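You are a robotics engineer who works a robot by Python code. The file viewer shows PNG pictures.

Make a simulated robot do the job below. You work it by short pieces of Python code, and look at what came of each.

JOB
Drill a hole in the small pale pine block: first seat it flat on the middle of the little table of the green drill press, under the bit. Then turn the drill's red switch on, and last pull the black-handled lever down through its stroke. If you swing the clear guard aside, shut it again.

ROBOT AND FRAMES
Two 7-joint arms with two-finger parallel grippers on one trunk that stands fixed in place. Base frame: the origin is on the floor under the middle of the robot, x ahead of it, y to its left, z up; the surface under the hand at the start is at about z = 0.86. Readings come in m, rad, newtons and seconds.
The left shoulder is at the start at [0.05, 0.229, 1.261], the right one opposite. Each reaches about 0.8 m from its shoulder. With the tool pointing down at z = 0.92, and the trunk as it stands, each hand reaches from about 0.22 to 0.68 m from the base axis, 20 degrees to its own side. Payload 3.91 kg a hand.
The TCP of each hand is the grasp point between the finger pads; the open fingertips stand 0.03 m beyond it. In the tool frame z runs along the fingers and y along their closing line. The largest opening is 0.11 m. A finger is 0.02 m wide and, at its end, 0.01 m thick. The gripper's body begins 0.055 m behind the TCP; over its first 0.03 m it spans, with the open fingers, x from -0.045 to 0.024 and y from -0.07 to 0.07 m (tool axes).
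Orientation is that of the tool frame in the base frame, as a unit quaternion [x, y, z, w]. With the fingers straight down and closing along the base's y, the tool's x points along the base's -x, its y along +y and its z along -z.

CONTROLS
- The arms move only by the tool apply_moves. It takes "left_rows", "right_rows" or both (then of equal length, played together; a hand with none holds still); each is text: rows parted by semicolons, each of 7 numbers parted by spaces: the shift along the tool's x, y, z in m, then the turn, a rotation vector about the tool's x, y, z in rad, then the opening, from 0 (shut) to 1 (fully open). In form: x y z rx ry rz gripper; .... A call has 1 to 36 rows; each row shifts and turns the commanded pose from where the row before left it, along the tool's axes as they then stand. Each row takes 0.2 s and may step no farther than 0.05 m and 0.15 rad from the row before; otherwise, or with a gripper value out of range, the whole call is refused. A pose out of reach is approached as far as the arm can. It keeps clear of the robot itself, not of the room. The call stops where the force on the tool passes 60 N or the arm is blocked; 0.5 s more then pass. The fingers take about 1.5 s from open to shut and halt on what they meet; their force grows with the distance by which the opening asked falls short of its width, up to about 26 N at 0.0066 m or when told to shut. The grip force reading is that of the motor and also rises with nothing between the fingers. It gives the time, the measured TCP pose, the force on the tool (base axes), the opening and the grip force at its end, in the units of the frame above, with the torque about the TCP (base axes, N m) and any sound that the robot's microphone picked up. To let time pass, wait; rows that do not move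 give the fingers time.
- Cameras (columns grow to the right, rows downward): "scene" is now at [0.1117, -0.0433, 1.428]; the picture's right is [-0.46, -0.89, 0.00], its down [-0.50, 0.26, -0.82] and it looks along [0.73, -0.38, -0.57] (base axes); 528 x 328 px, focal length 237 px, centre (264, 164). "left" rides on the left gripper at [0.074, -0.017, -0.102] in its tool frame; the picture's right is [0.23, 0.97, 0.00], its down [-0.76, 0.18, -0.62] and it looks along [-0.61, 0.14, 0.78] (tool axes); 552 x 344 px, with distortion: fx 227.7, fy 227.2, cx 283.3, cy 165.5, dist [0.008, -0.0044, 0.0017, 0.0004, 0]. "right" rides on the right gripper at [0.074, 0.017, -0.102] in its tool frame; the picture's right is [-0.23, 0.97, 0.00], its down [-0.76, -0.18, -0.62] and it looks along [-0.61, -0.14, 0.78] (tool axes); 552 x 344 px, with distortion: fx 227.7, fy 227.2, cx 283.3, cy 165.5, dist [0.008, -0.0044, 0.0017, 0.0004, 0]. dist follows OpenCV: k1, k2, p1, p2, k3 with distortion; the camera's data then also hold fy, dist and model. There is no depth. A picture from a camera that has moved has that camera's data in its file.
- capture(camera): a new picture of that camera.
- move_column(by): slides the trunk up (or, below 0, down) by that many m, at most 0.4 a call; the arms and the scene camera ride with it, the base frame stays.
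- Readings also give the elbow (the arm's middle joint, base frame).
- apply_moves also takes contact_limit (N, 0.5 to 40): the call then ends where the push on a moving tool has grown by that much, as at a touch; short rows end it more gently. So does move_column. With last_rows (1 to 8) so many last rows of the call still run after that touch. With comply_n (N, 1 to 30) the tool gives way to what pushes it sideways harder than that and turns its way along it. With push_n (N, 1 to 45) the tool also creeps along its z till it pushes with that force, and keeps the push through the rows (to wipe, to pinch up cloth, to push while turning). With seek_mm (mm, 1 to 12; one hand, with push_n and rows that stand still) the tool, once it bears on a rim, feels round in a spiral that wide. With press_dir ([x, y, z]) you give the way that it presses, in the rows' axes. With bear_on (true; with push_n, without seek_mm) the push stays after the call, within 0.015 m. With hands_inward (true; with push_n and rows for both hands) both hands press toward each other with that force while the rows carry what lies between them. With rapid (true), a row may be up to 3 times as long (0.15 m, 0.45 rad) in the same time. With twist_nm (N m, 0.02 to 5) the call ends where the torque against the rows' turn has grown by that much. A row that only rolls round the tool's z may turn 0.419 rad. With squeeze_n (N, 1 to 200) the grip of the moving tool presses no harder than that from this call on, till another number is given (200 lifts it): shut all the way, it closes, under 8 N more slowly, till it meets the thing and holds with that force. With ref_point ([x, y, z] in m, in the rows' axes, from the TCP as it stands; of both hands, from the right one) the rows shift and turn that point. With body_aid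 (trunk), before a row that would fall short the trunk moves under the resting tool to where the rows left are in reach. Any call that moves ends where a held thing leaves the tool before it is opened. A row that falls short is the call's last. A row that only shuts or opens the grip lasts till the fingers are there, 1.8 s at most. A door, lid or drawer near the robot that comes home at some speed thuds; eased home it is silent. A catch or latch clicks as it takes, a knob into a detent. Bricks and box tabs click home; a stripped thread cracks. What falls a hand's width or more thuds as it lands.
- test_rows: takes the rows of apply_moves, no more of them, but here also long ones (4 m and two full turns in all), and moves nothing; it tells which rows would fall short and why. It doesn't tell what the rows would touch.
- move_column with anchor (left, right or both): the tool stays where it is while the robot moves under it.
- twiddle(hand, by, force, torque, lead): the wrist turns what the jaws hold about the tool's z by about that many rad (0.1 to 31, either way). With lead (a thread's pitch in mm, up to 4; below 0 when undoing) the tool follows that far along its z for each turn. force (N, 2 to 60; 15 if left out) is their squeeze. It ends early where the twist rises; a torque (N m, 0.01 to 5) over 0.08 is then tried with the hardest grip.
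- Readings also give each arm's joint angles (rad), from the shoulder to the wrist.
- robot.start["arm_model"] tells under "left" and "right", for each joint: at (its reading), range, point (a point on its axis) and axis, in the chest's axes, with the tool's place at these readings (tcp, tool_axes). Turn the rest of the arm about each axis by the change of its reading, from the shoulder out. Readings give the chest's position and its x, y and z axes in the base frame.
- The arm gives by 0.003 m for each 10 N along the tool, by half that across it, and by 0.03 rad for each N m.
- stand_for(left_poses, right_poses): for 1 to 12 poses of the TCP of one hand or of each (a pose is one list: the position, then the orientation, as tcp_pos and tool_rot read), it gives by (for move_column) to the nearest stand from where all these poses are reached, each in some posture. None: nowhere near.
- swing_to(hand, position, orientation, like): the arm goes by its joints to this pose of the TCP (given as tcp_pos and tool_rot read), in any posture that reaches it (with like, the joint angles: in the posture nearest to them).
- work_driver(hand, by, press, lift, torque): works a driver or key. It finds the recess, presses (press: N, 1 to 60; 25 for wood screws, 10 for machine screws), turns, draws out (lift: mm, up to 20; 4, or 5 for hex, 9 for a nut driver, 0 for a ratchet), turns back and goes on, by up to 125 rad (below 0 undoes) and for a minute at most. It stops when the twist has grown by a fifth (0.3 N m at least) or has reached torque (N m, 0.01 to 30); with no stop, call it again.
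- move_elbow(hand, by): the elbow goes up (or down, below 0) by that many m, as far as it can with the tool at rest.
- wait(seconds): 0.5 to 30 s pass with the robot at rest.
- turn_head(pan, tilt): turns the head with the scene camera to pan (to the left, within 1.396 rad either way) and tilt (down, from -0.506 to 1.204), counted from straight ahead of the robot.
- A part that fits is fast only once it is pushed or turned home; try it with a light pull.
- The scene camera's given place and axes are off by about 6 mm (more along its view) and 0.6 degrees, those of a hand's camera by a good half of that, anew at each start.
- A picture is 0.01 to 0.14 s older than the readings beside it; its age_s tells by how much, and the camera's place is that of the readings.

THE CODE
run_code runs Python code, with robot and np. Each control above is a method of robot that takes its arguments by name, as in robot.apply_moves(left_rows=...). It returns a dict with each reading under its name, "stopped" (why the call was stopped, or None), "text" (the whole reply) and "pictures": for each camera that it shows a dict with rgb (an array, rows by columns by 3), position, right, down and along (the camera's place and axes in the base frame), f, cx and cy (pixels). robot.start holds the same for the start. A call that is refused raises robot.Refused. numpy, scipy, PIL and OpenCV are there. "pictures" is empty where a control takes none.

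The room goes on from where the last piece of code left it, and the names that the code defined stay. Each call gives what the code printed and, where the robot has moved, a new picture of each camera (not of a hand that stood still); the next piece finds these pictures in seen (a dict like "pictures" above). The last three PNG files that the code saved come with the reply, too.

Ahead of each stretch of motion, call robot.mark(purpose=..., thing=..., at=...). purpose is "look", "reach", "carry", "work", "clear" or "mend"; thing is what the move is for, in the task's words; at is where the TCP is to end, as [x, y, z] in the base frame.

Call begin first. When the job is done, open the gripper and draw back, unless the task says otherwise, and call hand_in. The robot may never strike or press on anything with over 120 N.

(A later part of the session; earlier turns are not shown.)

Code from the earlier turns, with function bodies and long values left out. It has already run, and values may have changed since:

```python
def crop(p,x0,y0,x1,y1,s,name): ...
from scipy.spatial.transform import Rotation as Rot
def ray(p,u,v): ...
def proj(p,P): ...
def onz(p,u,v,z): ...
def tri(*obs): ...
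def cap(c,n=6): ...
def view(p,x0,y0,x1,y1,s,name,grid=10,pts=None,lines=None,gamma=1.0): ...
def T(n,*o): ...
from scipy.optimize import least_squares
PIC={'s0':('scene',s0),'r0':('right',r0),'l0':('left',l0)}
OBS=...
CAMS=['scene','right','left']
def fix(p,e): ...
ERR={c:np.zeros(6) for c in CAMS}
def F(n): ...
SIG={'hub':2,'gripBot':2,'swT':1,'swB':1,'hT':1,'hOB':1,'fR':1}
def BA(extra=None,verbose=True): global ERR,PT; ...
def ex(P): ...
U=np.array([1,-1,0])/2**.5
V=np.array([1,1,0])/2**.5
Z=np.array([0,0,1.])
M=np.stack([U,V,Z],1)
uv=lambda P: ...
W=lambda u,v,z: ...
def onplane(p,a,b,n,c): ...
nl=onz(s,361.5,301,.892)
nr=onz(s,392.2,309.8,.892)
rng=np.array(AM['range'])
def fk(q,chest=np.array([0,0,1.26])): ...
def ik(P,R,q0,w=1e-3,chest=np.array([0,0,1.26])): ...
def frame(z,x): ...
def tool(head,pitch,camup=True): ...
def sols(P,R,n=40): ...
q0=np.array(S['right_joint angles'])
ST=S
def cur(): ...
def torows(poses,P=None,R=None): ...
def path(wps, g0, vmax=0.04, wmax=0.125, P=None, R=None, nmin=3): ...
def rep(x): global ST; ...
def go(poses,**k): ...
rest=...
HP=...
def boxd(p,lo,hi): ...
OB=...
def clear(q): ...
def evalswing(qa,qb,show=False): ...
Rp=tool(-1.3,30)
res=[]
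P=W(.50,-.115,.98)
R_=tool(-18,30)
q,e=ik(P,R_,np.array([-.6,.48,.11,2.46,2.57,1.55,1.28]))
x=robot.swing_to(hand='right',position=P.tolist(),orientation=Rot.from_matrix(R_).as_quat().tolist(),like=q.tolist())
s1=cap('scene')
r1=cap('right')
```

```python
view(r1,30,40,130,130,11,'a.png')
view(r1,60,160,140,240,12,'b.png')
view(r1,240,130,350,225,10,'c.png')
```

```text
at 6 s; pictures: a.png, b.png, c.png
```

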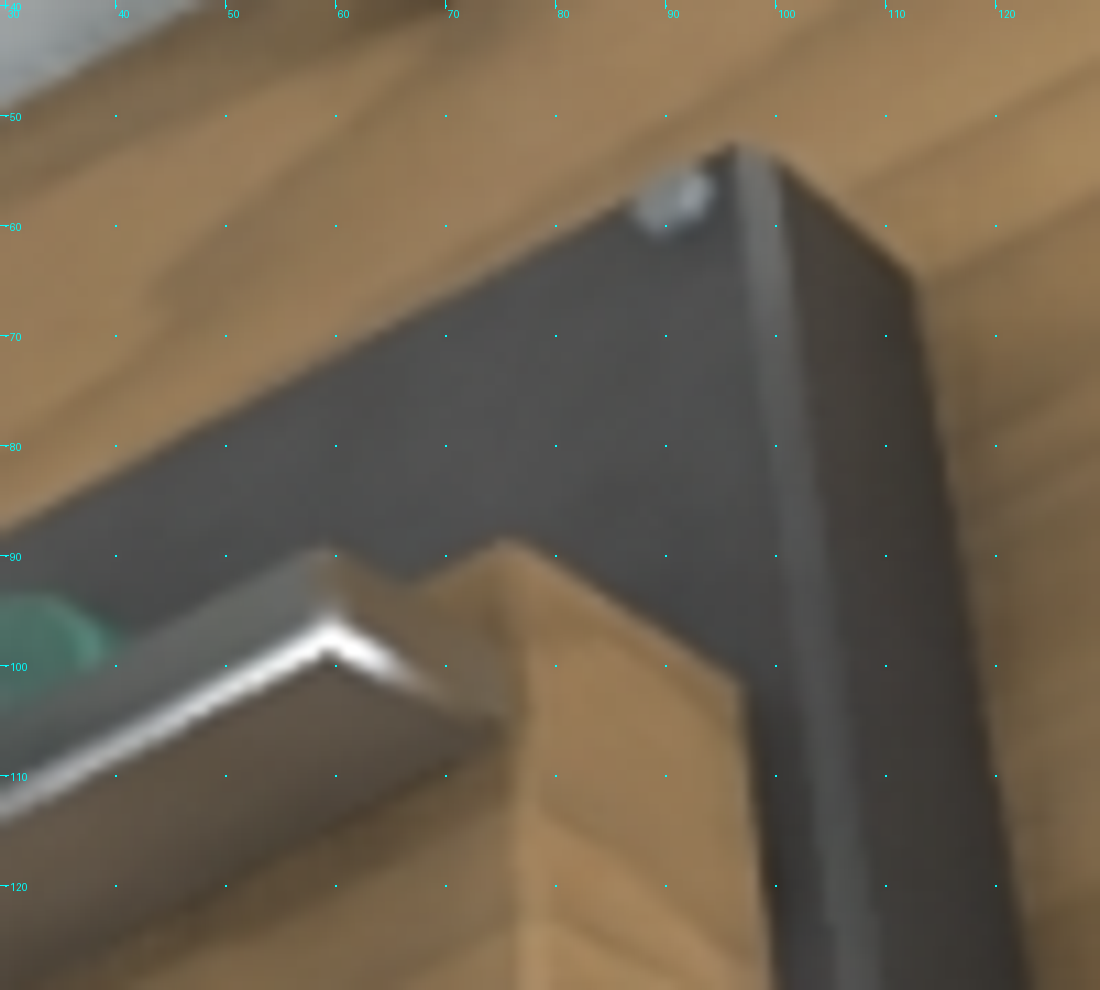

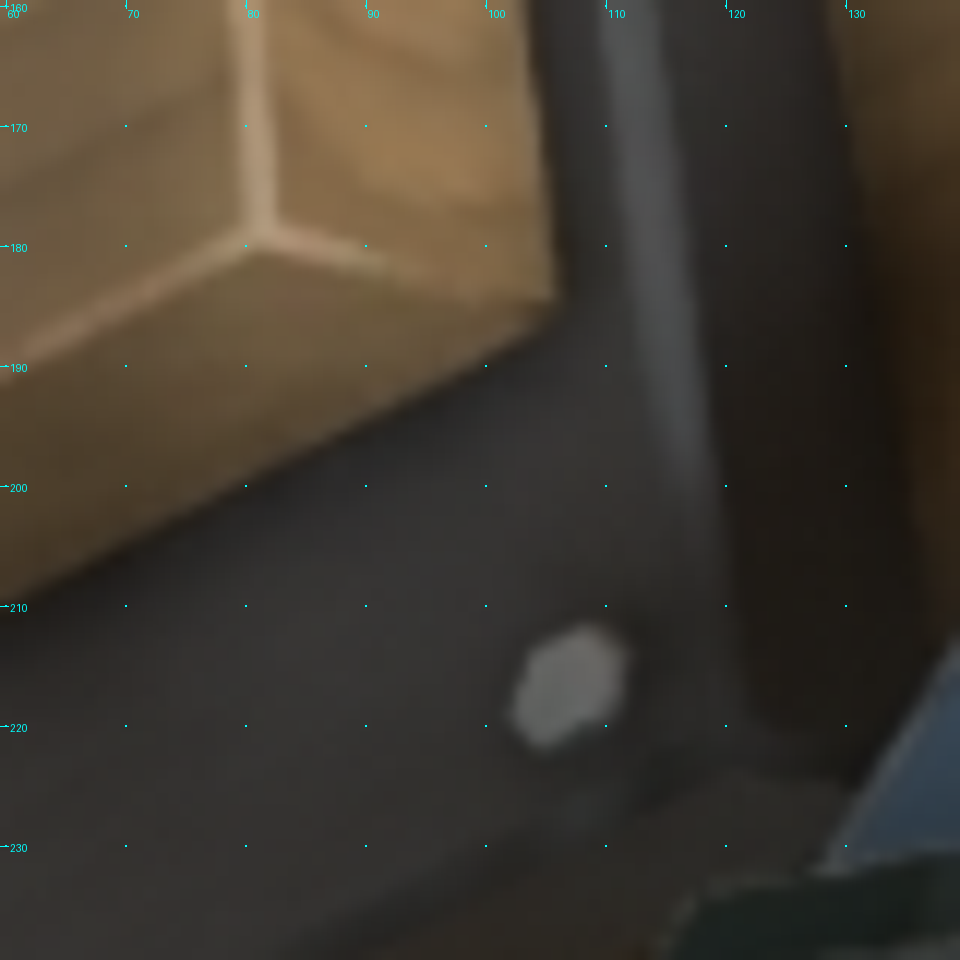

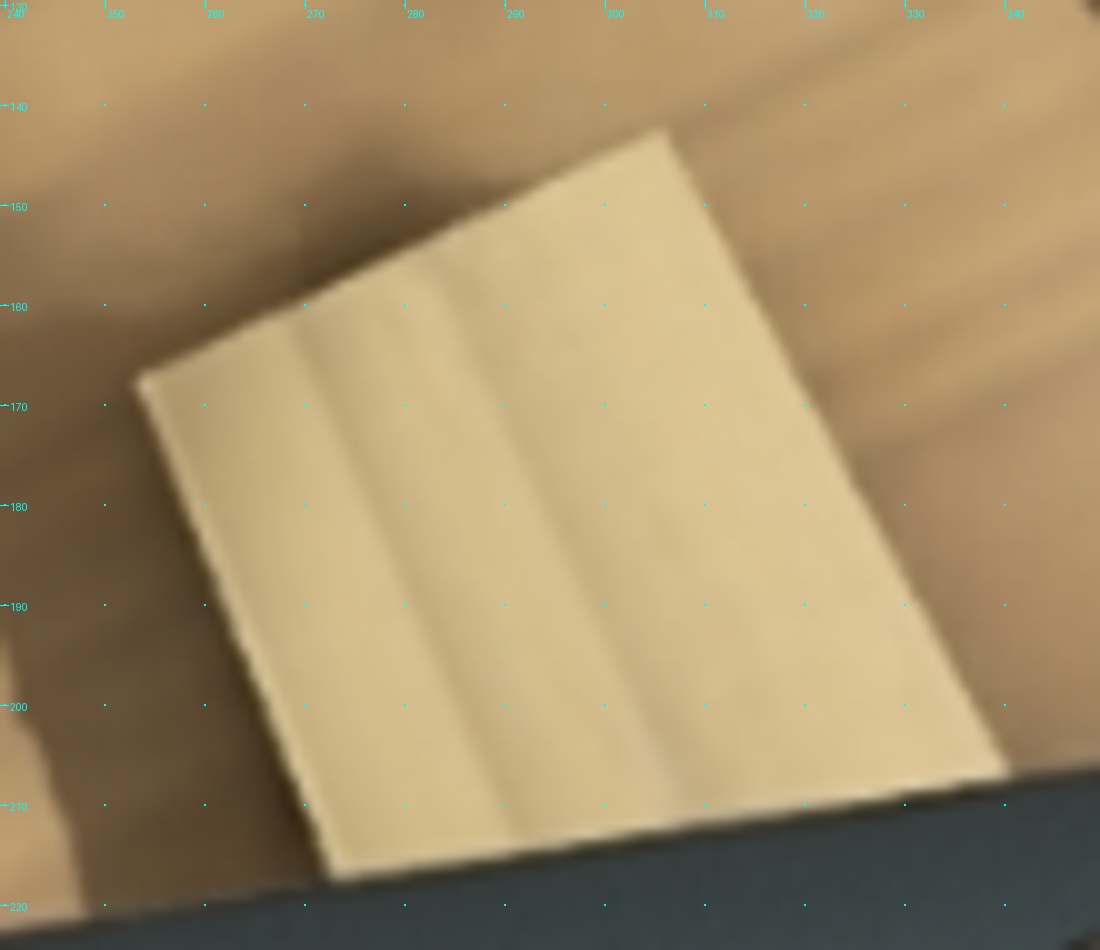

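```python
OBS['sFR']['r1']=(106.8,216.6);OBS['sBR']['r1']=(90.7,57.6);OBS['tFR']['r1']=(81,179);OBS['fR']['r1']=(59.5,97.5)
OBS['bFarL']['r1']=(252.8,167.5);OBS['bFarR']['r1']=(305.8,142.2)
OBS['tFRb']={'r1':(105.7,185.5),'s0':(302.3,215),'r0':(321.7,87.5),'l0':(142.5,67.5)}
OBS['tBRb']={'r1':(97,101.5),'r0':(296,122.5)}
BA(ex,False)
for c in CAMS: print(c,ERR[c][:3]*1000,np.degrees(ERR[c][3:]))
def show(ns=None):
    for n in ns or PT: print(n,uv(PT[n]),{k:(proj(F(k),PT[n])[0]-o).round(1).tolist() for k,o in OBS[n].items()})
show()
s=F('s0');r=F('r1');zb=PT['bFarL'][2];zt=PT['tFR'][2]+.0006
print('block',[uv(onz(s,*q,zb)) for q in [(392.2,309.8),(361.5,301)]],[uv(onz(r,*q,zb)) for q in [(272.5,217.5),(340.8,206.8)]])
vt=uv(PT['tFR'])[1]
print('fence foot',uv(onz(r,75.5,106,zt)),uv(onz(r,60,114,zt)),'top back',uv(onplane(r,59,89,V,vt)),'front',uv(onplane(r,59.5,97.5,V,vt)),'table back',uv(onz(r,75.5,88.3,zt)))
print('bench',uv(onplane(r,112.5,64.5,V,vt-.0125)),uv(onplane(r,99,53,V,vt-.0125)))
```

```text
scene [2.133  4.7828 8.1961] [-0.5215  0.508   0.0729]
right [ 1.0224 -2.7534 -5.1177] [0.3266 0.2591 0.0583]
left [0.5291 1.3089 1.595 ] [-0.2861  0.1941 -0.0472]
sFR [0.5758 0.0798 0.8927] {'s0': [0.2, 0.0], 'r0': [0.1, 0.3], 'l0': [0.1, -0.2], 'r1': [0.0, 0.1]}
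sBR [0.8494 0.0797 0.8926] {'s0': [-0.0, -0.0], 'r0': [0.3, 0.0], 'l0': [-0.0, -0.0], 'r1': [0.0, -0.0]}
sFL [0.5756 0.2746 0.8926] {'s0': [0.2, 0.0], 'l0': [0.0, 0.2]}
tFR [0.6146 0.0797 0.9185] {'s0': [-0.1, -0.1], 'r0': [0.2, -0.2], 'l0': [-0.2, 0.2], 'r1': [0.1, 0.0]}
fR [0.7191 0.0791 0.9386] {'s0': [-0.1, 0.1], 'r0': [0.8, -0.1], 'l0': [0.8, -0.3], 'r1': [0.1, -0.7]}
gTR [0.6025 0.14   1.0774] {'s0': [0.0, 0.0], 'r0': [0.0, 0.0]}
gBR [0.6019 0.1396 0.964 ] {'s0': [0.1, 0.1], 'r0': [0.1, 0.2], 'l0': [-0.0, -0.1]}
hT [0.6004 0.1538 1.0555] {'s0': [0.0, 0.0], 'r0': [-0.0, -0.1], 'l0': [-0.0, 0.1]}
hOB [0.5743 0.1524 0.9999] {'s0': [0.2, 0.2], 'r0': [0.1, 0.0], 'l0': [-0.1, 0.2]}
swT [0.6386 0.2457 1.1555] {'s0': [-0.1, -0.1], 'r0': [-0.0, -0.1]}
swB [0.6604 0.2464 1.1633] {'s0': [-0.1, -0.1], 'r0': [-0.1, -0.1]}
hub [0.7127 0.1163 1.1623] {'s0': [0.0, -0.1], 'r0': [-0.2, -0.5], 'l0': [0.0, 0.4]}
tin [ 0.8393 -0.1006  0.895 ] {'s0': [0.2, 0.0], 'r0': [0.0, 0.0], 'l0': [0.0, 0.1]}
bFarL [ 0.5499 -0.085   0.8912] {'s0': [0.0, 0.3], 'r0': [-0.1, -0.1], 'r1': [-0.1, -0.1]}
bFarR [ 0.5482 -0.1452  0.8912] {'s0': [-0.2, -0.1], 'r0': [-0.1, -0.1], 'r1': [0.0, -0.0]}
bMark [ 0.4795 -0.1136  0.8912] {'s0': [-0.1, -0.1], 'r0': [-0.1, -0.2]}
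gripBot [0.7036 0.1213 1.2965] {'s0': [-1.2, 0.3], 'l0': [-0.6, -0.3]}
tFRb [0.6144 0.0784 0.8917] {'r1': [-0.0, 0.1], 's0': [-0.0, -0.1], 'r0': [-0.4, 0.0], 'l0': [0.1, -0.1]}
tBRb [0.7533 0.0792 0.8903] {'r1': [-0.0, 0.0], 'r0': [-0.1, -0.0]}
block [array([ 0.4094, -0.1423,  0.8912]), array([ 0.4092, -0.082 ,  0.8912])] [array([ 0.4943, -0.0836,  0.8912]), array([ 0.4754, -0.1434,  0.8912])]
fence foot [0.7218 0.0811 0.9191] [0.7219 0.1028 0.9191] top back [0.7326 0.0797 0.9387] front [0.7187 0.0797 0.9383] table back [0.753  0.0798 0.9191]
bench [0.8554 0.0672 0.8657] [0.8551 0.0672 0.89  ]
at 6 s; pictures: none, as the robot has not moved
```

```python
P,R_=cur();c=P+R_@np.array([.074,.017,-.102]);r=F('r1')
def box(c,A,lo,hi):
    import itertools
    C=[c+A@np.array(k) for k in itertools.product(*zip(lo,hi))]
    return [[C[i],C[j]] for i in range(8) for j in range(i) if bin(i^j).count('1')==1]
A=np.stack([r['right'],r['down'],r['along']],1)
view(F('s1'),335,205,455,325,9,'a.png',pts=[c,P],lines=box(c,A,[-.021,-.021,-.023],[.021,.021,0])+box(P,R_,[-.045,-.07,-.085],[.024,.07,-.055]),gamma=.6)
L=box(np.zeros(3),M,[.65,.143,1.128],[.82,.211,1.198])+box(np.zeros(3),M,[.697,.108,1.146],[.729,.135,1.178])+[[W(.684,.177,.99),W(.684,.177,1.2)]]
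view(F('s0'),235,85,325,185,11,'b.png',lines=L,gamma=.7)
view(F('r0'),295,125,395,215,11,'c.png',lines=L,gamma=.7)
```

```text
at 6 s; pictures: a.png, b.png, c.png
```

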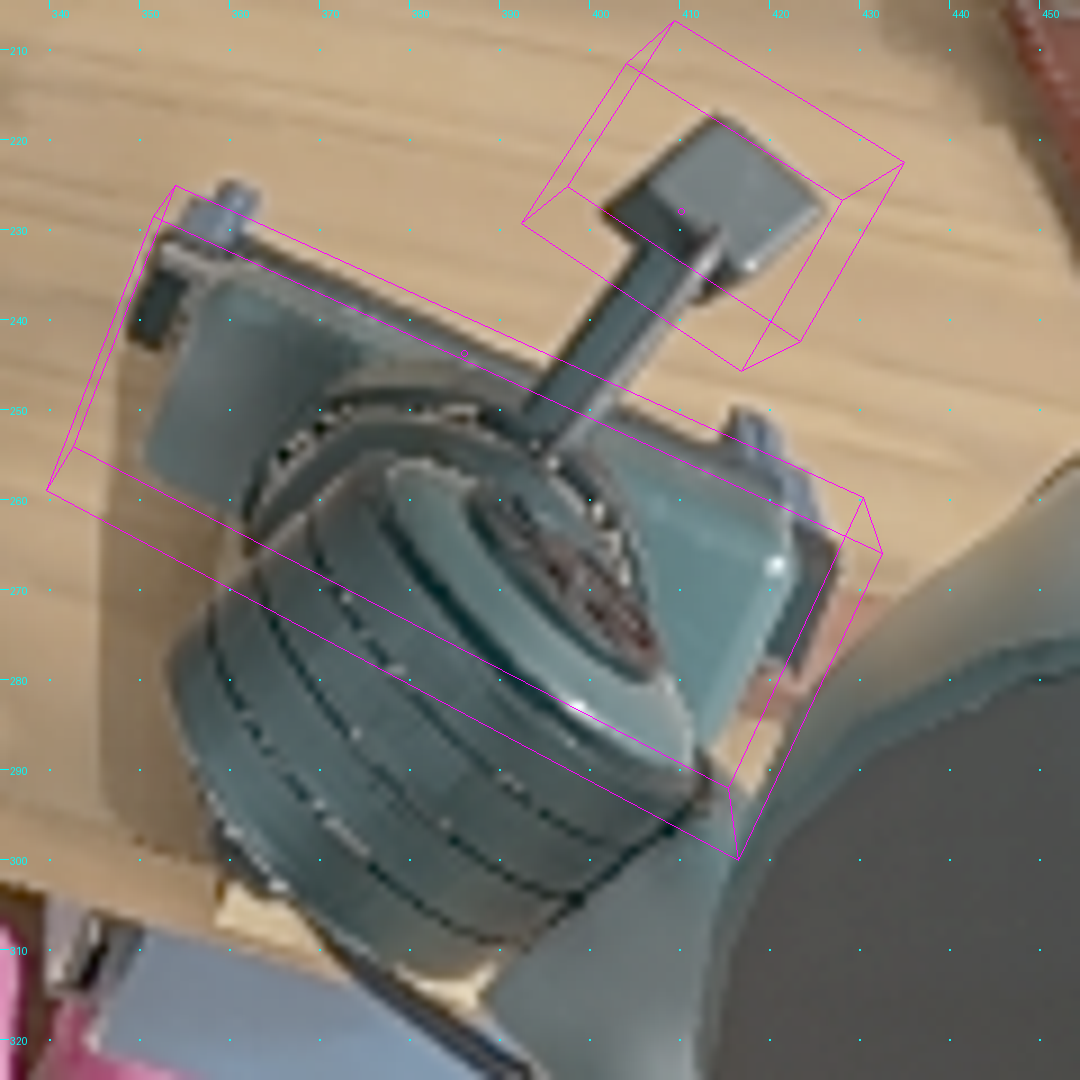

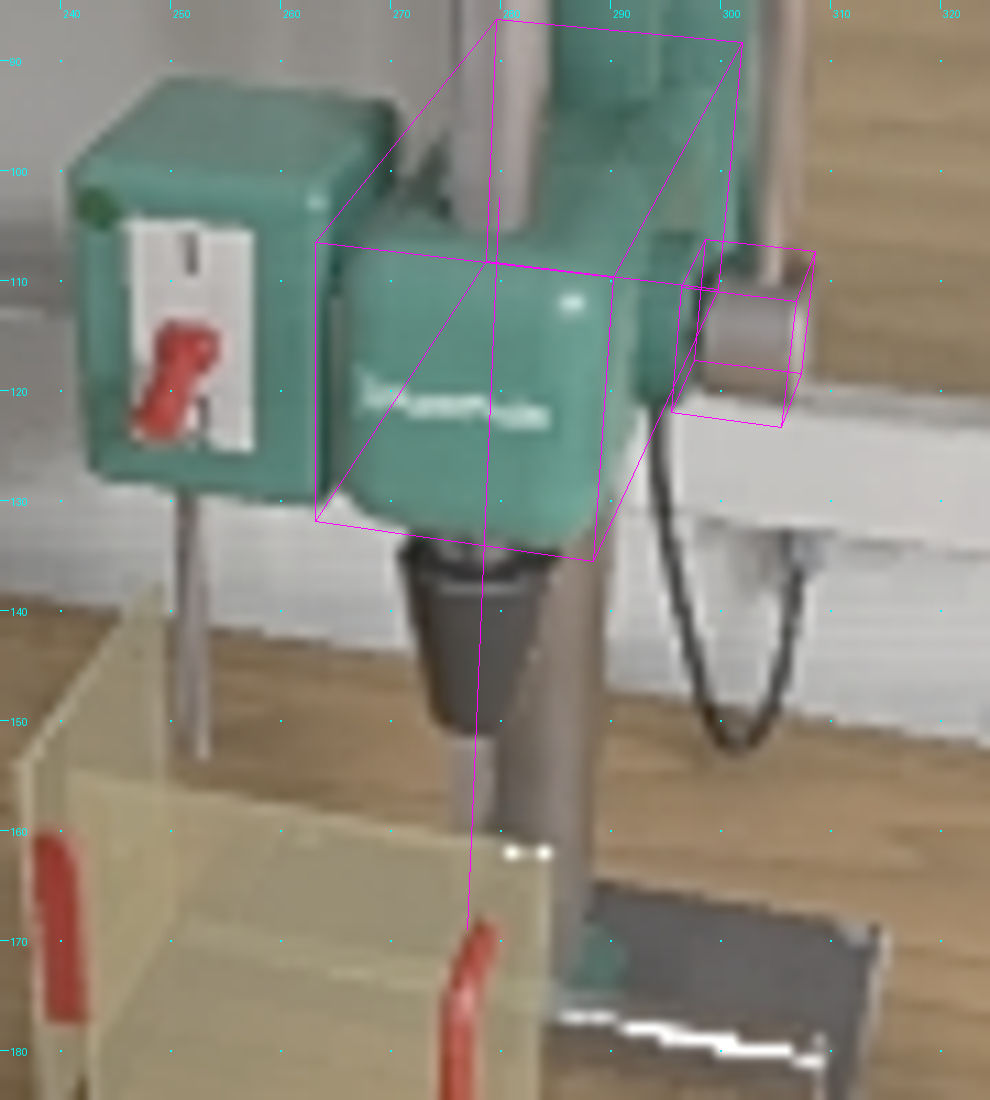

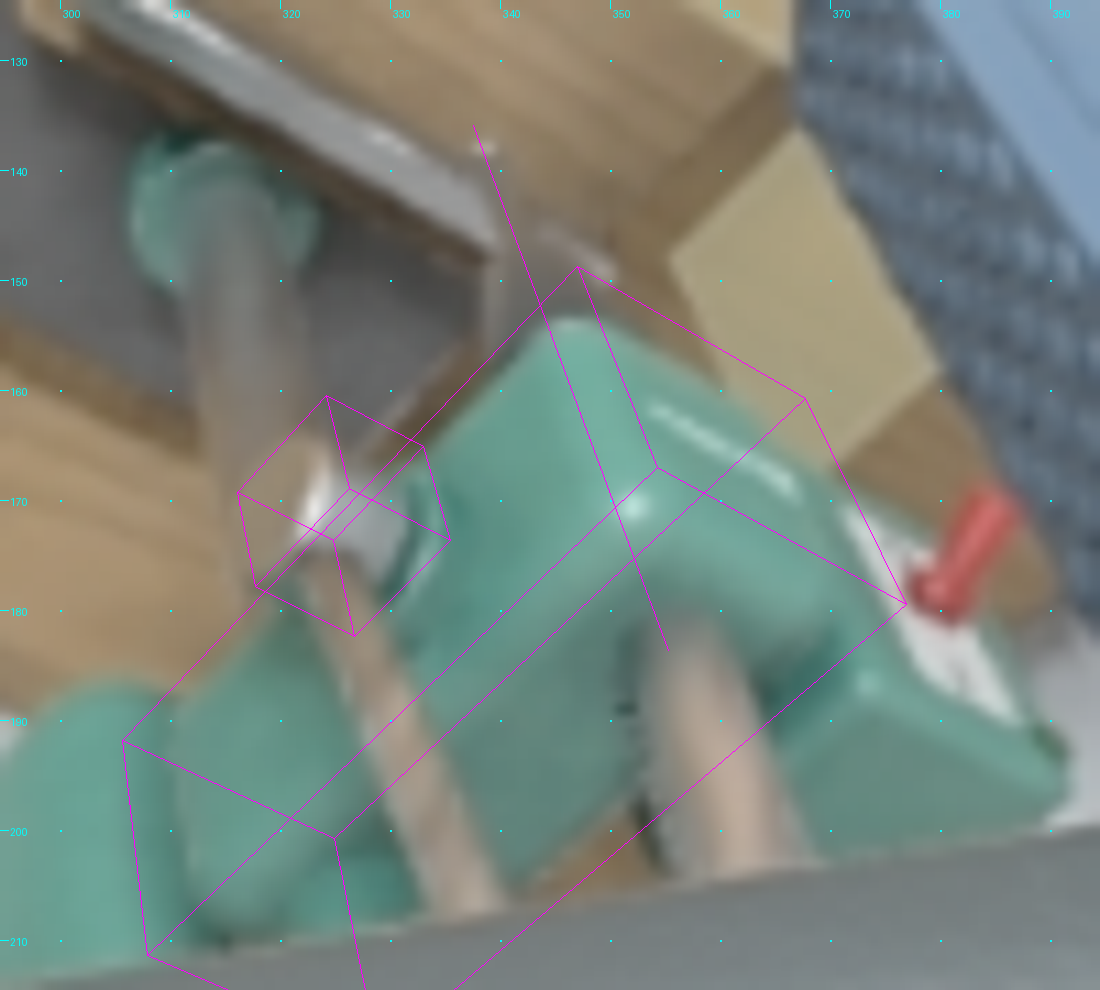

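```python
Rp=tool(-1.2,30);Pg=W(.460,-.1132,.9057)
pa=path([(W(.475,-.1135,.945),Rp,.8),(Pg,Rp,.75)],1.,vmax=.018,wmax=.08)
rest=[(W(.475,-.113,.94),Rp,.5),(W(.56,-.11,.98),tool(45,30),.5),(W(.66,-.05,.98),tool(90,30),.5),(W(.68,.155,.97),tool(90,30),.5)]
t=robot.test_rows(right_rows=torows(pa+rest))['text'];print(len(pa),t)
t=robot.test_rows(right_rows=torows(pa));print(t['text'])
if 'row ' not in t['text'].split(':')[-1] or 'none' in t['text']:
    robot.mark(purpose='reach',thing='small pale pine block',at=Pg.tolist())
    go(pa)
    r2=cap('right');PIC['r2']=('right',r2)
    Ab=frame(Z,U*np.cos(-.021)+V*np.sin(-.021))
    view(F('r2'),150,0,450,260,4,'a.png',grid=20,pts=[PT[k] for k in ['bFarL','bFarR','bMark']],lines=box(W(.4793,-.1136,.8912),Ab,[-.07,-.03,0],[.07,.03,0]))
```

```text
8 right hand would fall short: row 11, 12 (row 11: joint 7 at its end (1 is at the shoulder); short by 0.09 m and 0.611 rad; another posture of the arm reaches the last pose; with body_aid the robot looks for a place from which the rows are in reach)
every row is in reach
at 6 s; pictures: scene
```

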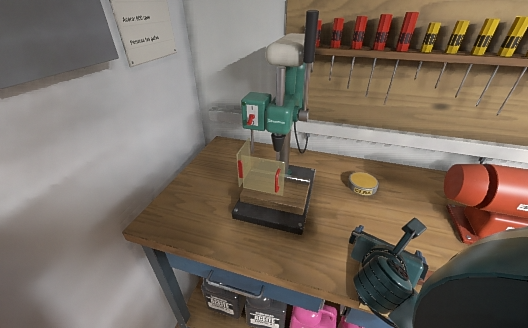

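```python
qc=np.array(ST['right_joint angles'])
Pl=W(.52,-.115,.985)
ql,e=ik(Pl,tool(-1.2,26),qc);print(ql,e)
for Pt in [W(.66,-.04,1.0),W(.67,-.02,1.0)]:
  for seed in [[.2,.6,-.2,1.5,2,-1,2],[.3,.9,-.5,1.5,2,-1,2],[.5,1.2,-1,1.5,2.3,-1,2]]:
    qt,e=ik(Pt,tool(90,30),np.array(seed));print(qt.round(2),e,evalswing(ql,qt,True))
for pit in [0,10,20]:
    rest=[(W(.475,-.113,.94),Rp,.5),(W(.53,-.11,.99),tool(30,pit),.5),(W(.6,-.09,.99),tool(60,pit),.5),(W(.66,-.05,.99),tool(90,30),.5),(W(.68,.155,.97),tool(90,30),.5)]
    print(pit,robot.test_rows(right_rows=torows(pa+rest))['text'])
```

```text
[-0.7948  0.5321  0.2584  2.4479  2.6691  1.156   1.2522] 4.256210586373508e-06
     [ 0.52 -0.11  0.99] [ 0.9  -0.02 -0.44] [ 0.19 -0.36  1.06]
     [ 0.57 -0.08  1.  ] [ 0.95  0.18 -0.26] [ 0.21 -0.36  1.05]
     [ 0.6  -0.04  1.02] [ 0.91  0.39 -0.12] [ 0.24 -0.35  1.05]
     [ 0.62 -0.01  1.03] [ 0.81  0.58 -0.03] [ 0.27 -0.35  1.05]
     [0.64 0.01 1.03] [ 0.66  0.75 -0.02] [ 0.29 -0.34  1.05]
     [0.65 0.02 1.03] [ 0.49  0.87 -0.08] [ 0.32 -0.33  1.06]
     [0.65 0.02 1.02] [ 0.32  0.93 -0.2 ] [ 0.34 -0.33  1.07]
     [ 0.66 -0.    1.01] [ 0.16  0.92 -0.35] [ 0.36 -0.32  1.08]
     [ 0.66 -0.04  1.  ] [-0.    0.87 -0.5 ] [ 0.38 -0.32  1.1 ]
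[-0.14  0.99  0.34  1.37  1.97 -1.22  1.83] 4.298612128119504e-06 (np.float64(0.066), np.float64(0.27), {'grinder': np.float64(0.02), 'press': np.float64(0.0), 'lever': np.float64(0.173), 'bench': np.float64(0.108)})
     [ 0.52 -0.11  0.99] [ 0.9  -0.02 -0.44] [ 0.19 -0.36  1.06]
     [ 0.56 -0.08  1.  ] [ 0.94  0.18 -0.28] [ 0.22 -0.36  1.06]
     [ 0.6  -0.04  1.01] [ 0.91  0.39 -0.15] [ 0.24 -0.36  1.06]
     [ 0.62 -0.01  1.02] [ 0.81  0.58 -0.08] [ 0.27 -0.35  1.06]
     [0.63 0.01 1.02] [ 0.66  0.75 -0.07] [ 0.3  -0.35  1.06]
     [0.64 0.02 1.01] [ 0.49  0.86 -0.12] [ 0.32 -0.34  1.07]
     [0.65 0.01 1.01] [ 0.32  0.92 -0.23] [ 0.35 -0.34  1.09]
     [ 0.66 -0.01  1.  ] [ 0.15  0.92 -0.36] [ 0.37 -0.33  1.1 ]
     [ 0.66 -0.04  1.  ] [-0.    0.87 -0.5 ] [ 0.39 -0.33  1.12]
[-0.19  1.08  0.28  1.37  2.09 -1.14  1.79] 8.112098691673995e-06 (np.float64(0.063), np.float64(0.26), {'grinder': np.float64(0.019), 'press': np.float64(0.0), 'lever': np.float64(0.174), 'bench': np.float64(0.106)})
     [ 0.52 -0.11  0.99] [ 0.9  -0.02 -0.44] [ 0.19 -0.36  1.06]
     [ 0.55 -0.06  0.97] [ 0.89  0.23 -0.39] [ 0.23 -0.37  1.06]
     [ 0.57 -0.02  0.96] [ 0.82  0.45 -0.35] [ 0.27 -0.36  1.07]
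     [0.58 0.02 0.95] [ 0.7   0.63 -0.33] [ 0.31 -0.36  1.09]
     [0.59 0.03 0.94] [ 0.55  0.76 -0.34] [ 0.34 -0.35  1.11]
     [0.6  0.04 0.94] [ 0.4   0.84 -0.36] [ 0.37 -0.35  1.13]
     [0.62 0.02 0.95] [ 0.25  0.88 -0.4 ] [ 0.4  -0.34  1.16]
     [ 0.64 -0.    0.97] [ 0.11  0.89 -0.45] [ 0.41 -0.34  1.19]
     [ 0.66 -0.04  1.  ] [-0.    0.87 -0.5 ] [ 0.43 -0.34  1.23]
[-0.19  1.5  -0.28  1.37  2.86 -0.86  1.37] 7.910216949561709e-05 (np.float64(0.113), np.float64(0.3), {'grinder': np.float64(0.025), 'press': np.float64(0.004), 'lever': np.float64(0.179), 'bench': np.float64(0.056)})
     [ 0.52 -0.11  0.99] [ 0.9  -0.02 -0.44] [ 0.19 -0.36  1.06]
     [ 0.57 -0.07  1.  ] [ 0.95  0.19 -0.27] [ 0.22 -0.36  1.05]
     [ 0.6  -0.03  1.01] [ 0.91  0.4  -0.13] [ 0.25 -0.35  1.05]
     [0.62 0.   1.02] [ 0.81  0.59 -0.04] [ 0.28 -0.34  1.05]
     [0.64 0.03 1.03] [ 0.65  0.76 -0.03] [ 0.3  -0.33  1.05]
     [0.65 0.04 1.02] [ 0.48  0.87 -0.08] [ 0.33 -0.32  1.06]
     [0.66 0.03 1.01] [ 0.31  0.93 -0.2 ] [ 0.35 -0.32  1.07]
     [0.66 0.02 1.  ] [ 0.15  0.93 -0.35] [ 0.38 -0.31  1.08]
     [ 0.67 -0.02  1.  ] [-0.    0.87 -0.5 ] [ 0.39 -0.31  1.1 ]
[-0.04  1.02  0.22  1.33  1.99 -1.18  1.84] 3.333702444028508e-06 (np.float64(0.065), np.float64(0.28), {'grinder': np.float64(0.033), 'press': np.float64(0.0), 'lever': np.float64(0.156), 'bench': np.float64(0.106)})
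     [ 0.52 -0.11  0.99] [ 0.9  -0.02 -0.44] [ 0.19 -0.36  1.06]
     [ 0.56 -0.07  0.99] [ 0.94  0.19 -0.29] [ 0.22 -0.36  1.06]
     [ 0.59 -0.03  1.  ] [ 0.9   0.4  -0.17] [ 0.25 -0.35  1.05]
     [0.62 0.   1.01] [ 0.8  0.6 -0.1] [ 0.28 -0.35  1.06]
     [0.63 0.03 1.01] [ 0.65  0.76 -0.09] [ 0.31 -0.34  1.06]
     [0.64 0.04 1.01] [ 0.48  0.87 -0.14] [ 0.34 -0.33  1.08]
     [0.65 0.04 1.  ] [ 0.3   0.92 -0.23] [ 0.36 -0.33  1.09]
     [0.66 0.02 1.  ] [ 0.14  0.92 -0.36] [ 0.38 -0.32  1.11]
     [ 0.67 -0.02  1.  ] [-0.    0.87 -0.5 ] [ 0.4  -0.32  1.13]
[-0.08  1.13  0.1   1.33  2.16 -1.08  1.77] 7.191303006608864e-06 (np.float64(0.066), np.float64(0.27), {'grinder': np.float64(0.031), 'press': np.float64(0.0), 'lever': np.float64(0.157), 'bench': np.float64(0.101)})
     [ 0.52 -0.11  0.99] [ 0.9  -0.02 -0.44] [ 0.19 -0.36  1.06]
     [ 0.54 -0.03  0.97] [ 0.88  0.28 -0.38] [ 0.24 -0.35  1.05]
     [0.56 0.03 0.96] [ 0.78  0.53 -0.32] [ 0.29 -0.34  1.05]
     [0.56 0.08 0.96] [ 0.63  0.72 -0.28] [ 0.33 -0.33  1.07]
     [0.57 0.11 0.95] [ 0.46  0.84 -0.28] [ 0.37 -0.32  1.09]
     [0.58 0.11 0.95] [ 0.29  0.9  -0.31] [ 0.4  -0.31  1.12]
     [0.61 0.09 0.95] [ 0.16  0.92 -0.37] [ 0.42 -0.31  1.15]
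     [0.64 0.04 0.97] [ 0.06  0.9  -0.44] [ 0.43 -0.31  1.19]
     [ 0.67 -0.02  1.  ] [-0.    0.87 -0.5 ] [ 0.44 -0.32  1.22]
[ 0.4   1.47 -0.84  1.33  2.83 -0.85  1.42] 1.0153690043781766e-05 (np.float64(0.169), np.float64(0.41), {'grinder': np.float64(0.037), 'press': np.float64(-0.01), 'lever': np.float64(0.141), 'bench': np.float64(0.061)})
0 every row is in reach
10 every row is in reach
20 every row is in reach
at 6 s; pictures: scene
```

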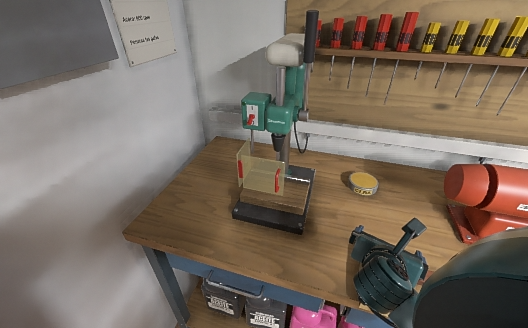

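```python
robot.mark(purpose='reach',thing='small pale pine block',at=Pg.tolist())
go(pa)
r2=cap('right');PIC['r2']=('right',r2)
Ab=frame(Z,U*np.cos(-.021)+V*np.sin(-.021))
P,R_=cur();w=ST['right_gripper_width']/2
def fingers():
    P,R_=cur();w=ST['right_gripper_width']/2
    return box(P,R_,[-.01,w,-.03],[.01,w+.01,.03])+box(P,R_,[-.01,-w-.01,-.03],[.01,-w,.03])
view(F('r2'),170,10,430,240,5,'a.png',grid=10,pts=[PT[k] for k in ['bFarL','bFarR','bMark']],lines=box(W(.4793,-.1136,.8912),Ab,[-.07,-.03,0],[.07,.03,0])+fingers())
```

```text
stopped None t 8.5 tcp uvz [ 0.4581 -0.1125  0.9059] z [ 0.8644 -0.0233 -0.5023] y [-0.025  -0.9997  0.0033] 
 F [ 0.2  0.2 -0.1] T [ 0.    0.   -0.03] w 0.0817 gf 0.0 
 q [-0.871, 0.403, 0.038, 2.328, 2.384, 1.061, 1.429] elbow [ 0.1383 -0.3606  1.0633] chest [-0.0001, 0.0001, 1.2601]
right joints allow a turn about the tool's z of [1.396, -5.236]
at 9 s; pictures: scene, right, a.png
```

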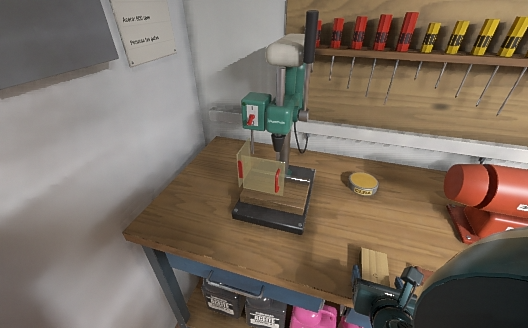

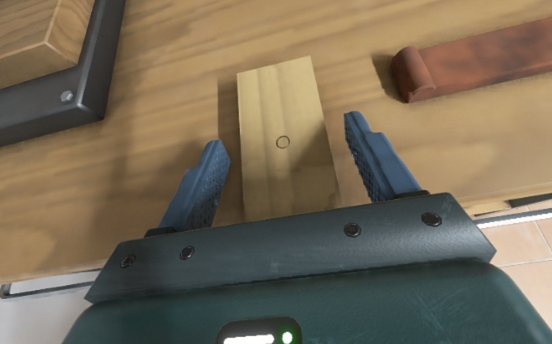

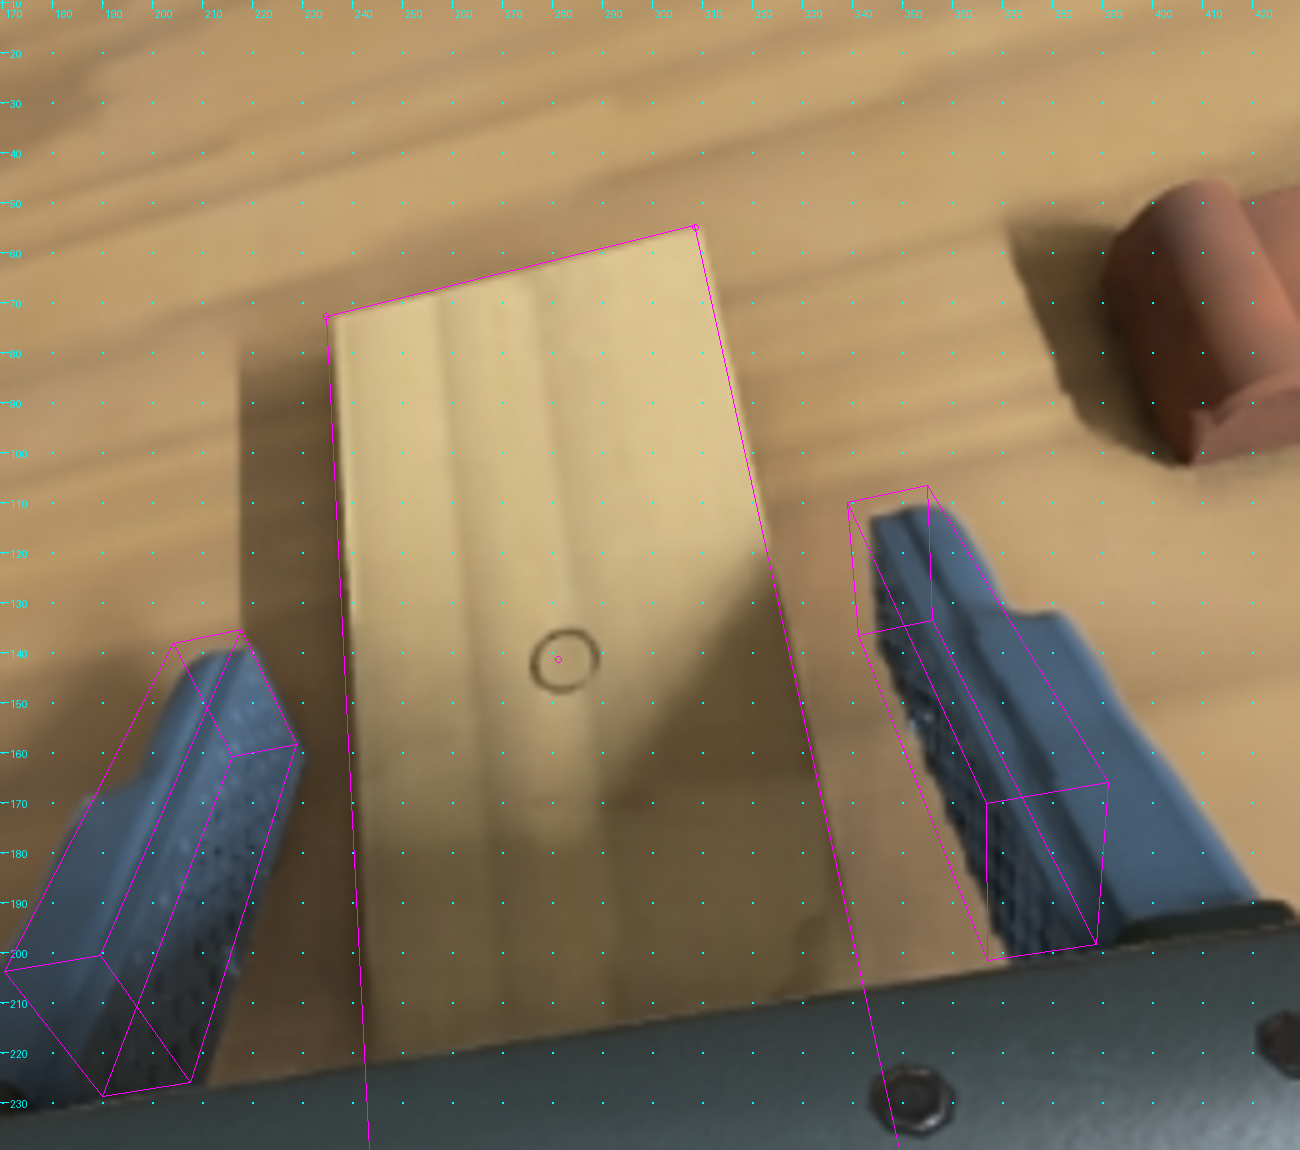

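```python
OBS['bFarL']['r2']=(236,72.8);OBS['bFarR']['r2']=(309.8,55);OBS['bMark']['r2']=(282.4,141.6);OBS['sFR']['r2']=(67,96.3);OBS['tFR']['r2']=(45,40.5)
FING=[]
w=.0817/2;FING+=[([.01,-w,.03],(219.3,139.3)),([-.01,-w,.03],(230.5,161.5)),([.01,w,.03],(343.3,113)),([-.01,w,.03],(344.8,139.5))]
P2,R2=cur()
def BA2(extra):
    global ERR,PT
    names=[n for n in OBS if len(OBS[n])>1]
    X0=[tri(*[(F(k),*o) for k,o in OBS[n].items()])[0] for n in names]
    x0=np.concatenate([np.concatenate([ERR[c] for c in CAMS]),np.ravel(X0)])
    def res(x,detail=False):
        E={c:x[6*i:6*i+6] for i,c in enumerate(CAMS)}
        P={n:x[18+3*i:21+3*i] for i,n in enumerate(names)}
        if detail: return P,E
        r=[]
        for k,(c,p) in PIC.items():
            ns=[n for n in names if k in OBS[n]]
            if not ns: continue
            d=proj(fix(p,E[c]),[P[n] for n in ns])-np.array([OBS[n][k] for n in ns])
            for n,dd in zip(ns,d): r+=list(dd/SIG.get(n,0.5))
        r+=list(((proj(fix(r2,E['right']),[P2+R2@np.array(a) for a,b in FING])-np.array([b for a,b in FING]))/.8).ravel())
        for c in CAMS:
            k=1 if c=='scene' else .6
            r+=list(E[c][:3]/(np.array([.004,.004,.007])*k))+list(E[c][3:]/(np.radians(.45)*k))
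        return np.array(r+list(extra(P)))
    s=least_squares(res,x0,x_scale=0.01,loss='soft_l1',f_scale=2.5)
    PT,ERR=res(s.x,True)
    for c in CAMS: print(c,ERR[c][:3]*1000,np.degrees(ERR[c][3:]))
BA2(ex);show()
print(proj(F('r2'),[P2+R2@np.array(a) for a,b in FING])-np.array([b for a,b in FING]))
print('low corner',uv(P2+R2@np.array([-.01,0,.03])))
view(F('r2'),20,20,120,130,9,'a.png',pts=[PT['sFR'],PT['tFR'],PT['tFRb']])
```

```text
scene [ 2.7615  5.0306 12.2841] [-0.5179  0.4514  0.005 ]
right [-0.9679 -6.2106 -2.3025] [-0.0472  0.3502  0.0241]
left [-0.4536  1.3588  3.1411] [-0.3471  0.2075 -0.1076]
sFR [0.5795 0.0815 0.8889] {'s0': [-0.1, 0.2], 'r0': [0.2, 0.5], 'l0': [0.4, 0.0], 'r1': [0.9, 0.3], 'r2': [-0.3, -0.5]}
sBR [0.854  0.0812 0.8887] {'s0': [-0.1, 0.1], 'r0': [0.1, -0.1], 'l0': [0.2, -0.1], 'r1': [-0.0, -0.2]}
sFL [0.5795 0.2763 0.8888] {'s0': [0.1, 0.0], 'l0': [-0.1, 0.2]}
tFR [0.6183 0.0801 0.9168] {'s0': [0.2, -0.3], 'r0': [0.0, -0.0], 'l0': [-0.7, 0.2], 'r1': [0.2, -0.4], 'r2': [-0.3, 0.7]}
fR [0.7228 0.0801 0.9359] {'s0': [-0.1, 0.1], 'r0': [0.7, -0.1], 'l0': [0.8, -0.3], 'r1': [0.1, -0.7]}
gTR [0.605  0.1405 1.0751] {'s0': [0.2, 0.2], 'r0': [0.1, 0.2]}
gBR [0.6051 0.1405 0.9614] {'s0': [0.0, 0.2], 'r0': [0.1, 0.3], 'l0': [-0.1, -0.2]}
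hT [0.6033 0.1546 1.0531] {'s0': [0.0, 0.1], 'r0': [0.1, 0.2], 'l0': [-0.0, -0.1]}
hOB [0.5773 0.1533 0.9973] {'s0': [0.1, 0.3], 'r0': [0.2, 0.2], 'l0': [-0.1, 0.1]}
swT [0.6407 0.2462 1.1532] {'s0': [0.0, 0.0], 'r0': [0.0, 0.0]}
swB [0.6625 0.2469 1.161 ] {'s0': [-0.0, -0.0], 'r0': [-0.0, -0.0]}
hub [0.7155 0.1171 1.1602] {'s0': [0.1, -0.2], 'r0': [-0.1, -0.1], 'l0': [0.1, 0.1]}
tin [ 0.8427 -0.0995  0.8931] {'s0': [0.2, -0.0], 'r0': [0.0, -0.0], 'l0': [0.1, 0.1]}
bFarL [ 0.5535 -0.0843  0.8889] {'s0': [0.1, 0.2], 'r0': [-0.1, -0.1], 'r1': [-0.1, -0.0], 'r2': [-0.0, -0.0]}
bFarR [ 0.5519 -0.1444  0.8889] {'s0': [-0.1, -0.1], 'r0': [-0.1, -0.0], 'r1': [-0.1, 0.1], 'r2': [0.1, -0.0]}
bMark [ 0.4831 -0.1128  0.8889] {'s0': [-0.2, -0.2], 'r0': [-0.0, -0.1], 'r2': [0.0, 0.0]}
gripBot [0.7094 0.1224 1.2936] {'s0': [-1.0, 0.3], 'l0': [-0.5, -0.2]}
tFRb [0.6177 0.0793 0.8895] {'r1': [-0.0, 0.2], 's0': [-0.0, -0.2], 'r0': [-0.3, 0.1], 'l0': [-0.1, -0.0]}
tBRb [0.7573 0.0807 0.8869] {'r1': [-0.0, 0.0], 'r0': [-0.1, -0.0]}
[[-0.0526 -0.9069]
 [-0.3124 -0.0244]
 [-0.2945 -0.133 ]
 [ 0.1035  0.1546]]
low corner [ 0.479  -0.1131  0.8822]
at 9 s; pictures: a.png
```

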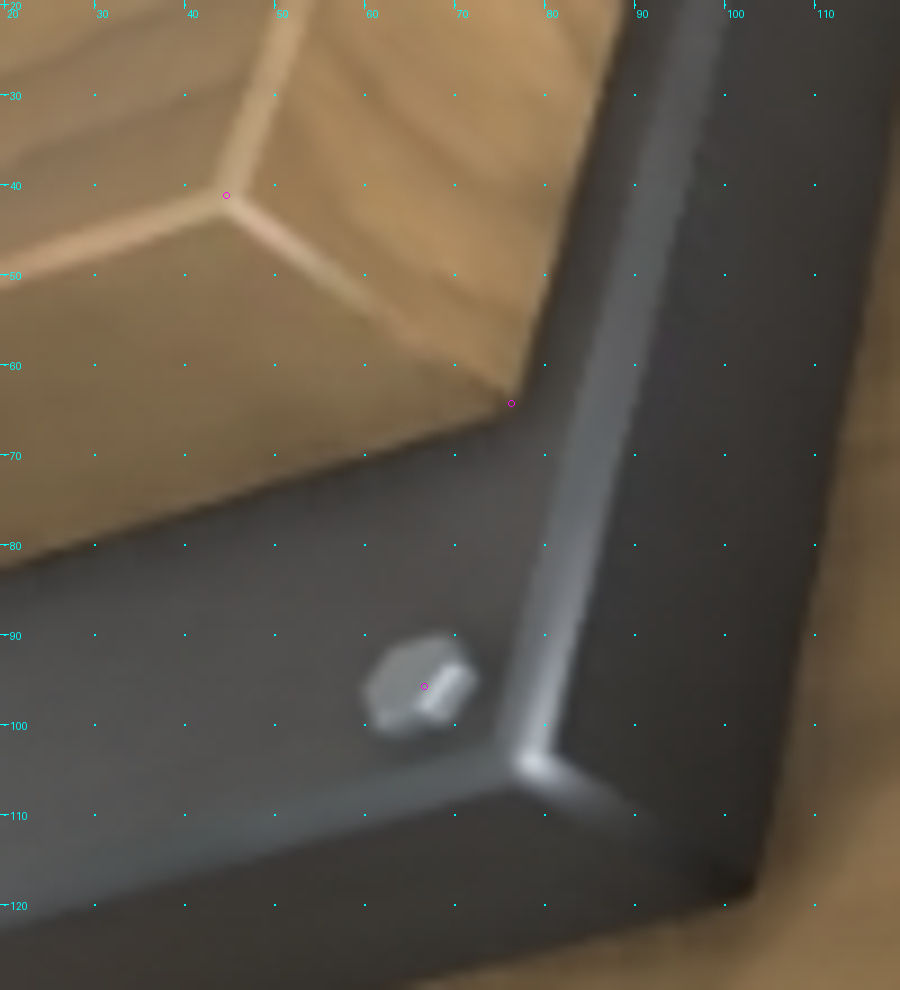

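```python
OBS['tFR']['r2']=(45,41.5);OBS['sFR']['r2']=(66.2,95.6);OBS['tFRb']['r2']=(77,64.3);BA2(ex);show(['bMark','tFR','fR','bFarL','bFarR'])
P,R_=cur();Pg=P+W(.005,0,-.0025)
robot.mark(purpose='reach',thing='small pale pine block',at=Pg.tolist())
go([(Pg,R_,.68),(Pg,R_,0),(Pg,R_,0)])
r3=cap('right');PIC['r3']=('right',r3)
view(F('r3'),170,10,430,240,5,'a.png',grid=10,pts=[PT[k] for k in ['bFarL','bFarR','bMark']],lines=fingers())
```

```text
scene [ 2.7049  4.9557 12.3206] [-0.5158  0.463   0.0266]
right [-0.9272 -6.1881 -2.2956] [-0.0427  0.3422  0.0322]
left [-0.4913  1.3803  3.4041] [-0.3507  0.1908 -0.0921]
bMark [ 0.4831 -0.1128  0.8889] {'s0': [-0.2, -0.2], 'r0': [-0.0, -0.1], 'r2': [0.0, 0.0]}
tFR [0.6183 0.0805 0.9164] {'s0': [0.0, -0.2], 'r0': [0.1, -0.0], 'l0': [-0.5, 0.2], 'r1': [0.2, -0.1], 'r2': [-0.2, 0.2]}
fR [0.7228 0.0801 0.936 ] {'s0': [-0.1, 0.1], 'r0': [0.7, -0.1], 'l0': [0.8, -0.3], 'r1': [0.1, -0.7]}
bFarL [ 0.5535 -0.0843  0.8889] {'s0': [0.1, 0.2], 'r0': [-0.1, -0.1], 'r1': [-0.1, -0.0], 'r2': [-0.0, -0.0]}
bFarR [ 0.5519 -0.1445  0.8889] {'s0': [-0.1, -0.1], 'r0': [-0.1, -0.0], 'r1': [-0.1, 0.1], 'r2': [0.1, -0.0]}
stopped None t 9.6 tcp uvz [ 0.4643 -0.1133  0.9038] z [ 0.8636 -0.0262 -0.5036] y [-0.0293 -0.9996  0.0017] 
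 F [ 0.2  0.2 -0.1] T [-0.01  0.04 -0.02] w 0.0593 gf 26.8 
 q [-0.857, 0.41, 0.047, 2.314, 2.402, 1.056, 1.426] elbow [ 0.144  -0.3583  1.0573] chest [-0.0001, 0.0001, 1.2601]
left_mean force [0.65, 0.01, -0.29]
right_mean force [0.13, 0.49, 0.11]
right joints allow a turn about the tool's z of [1.396, -5.236]
at 10 s; pictures: scene, right, a.png
```

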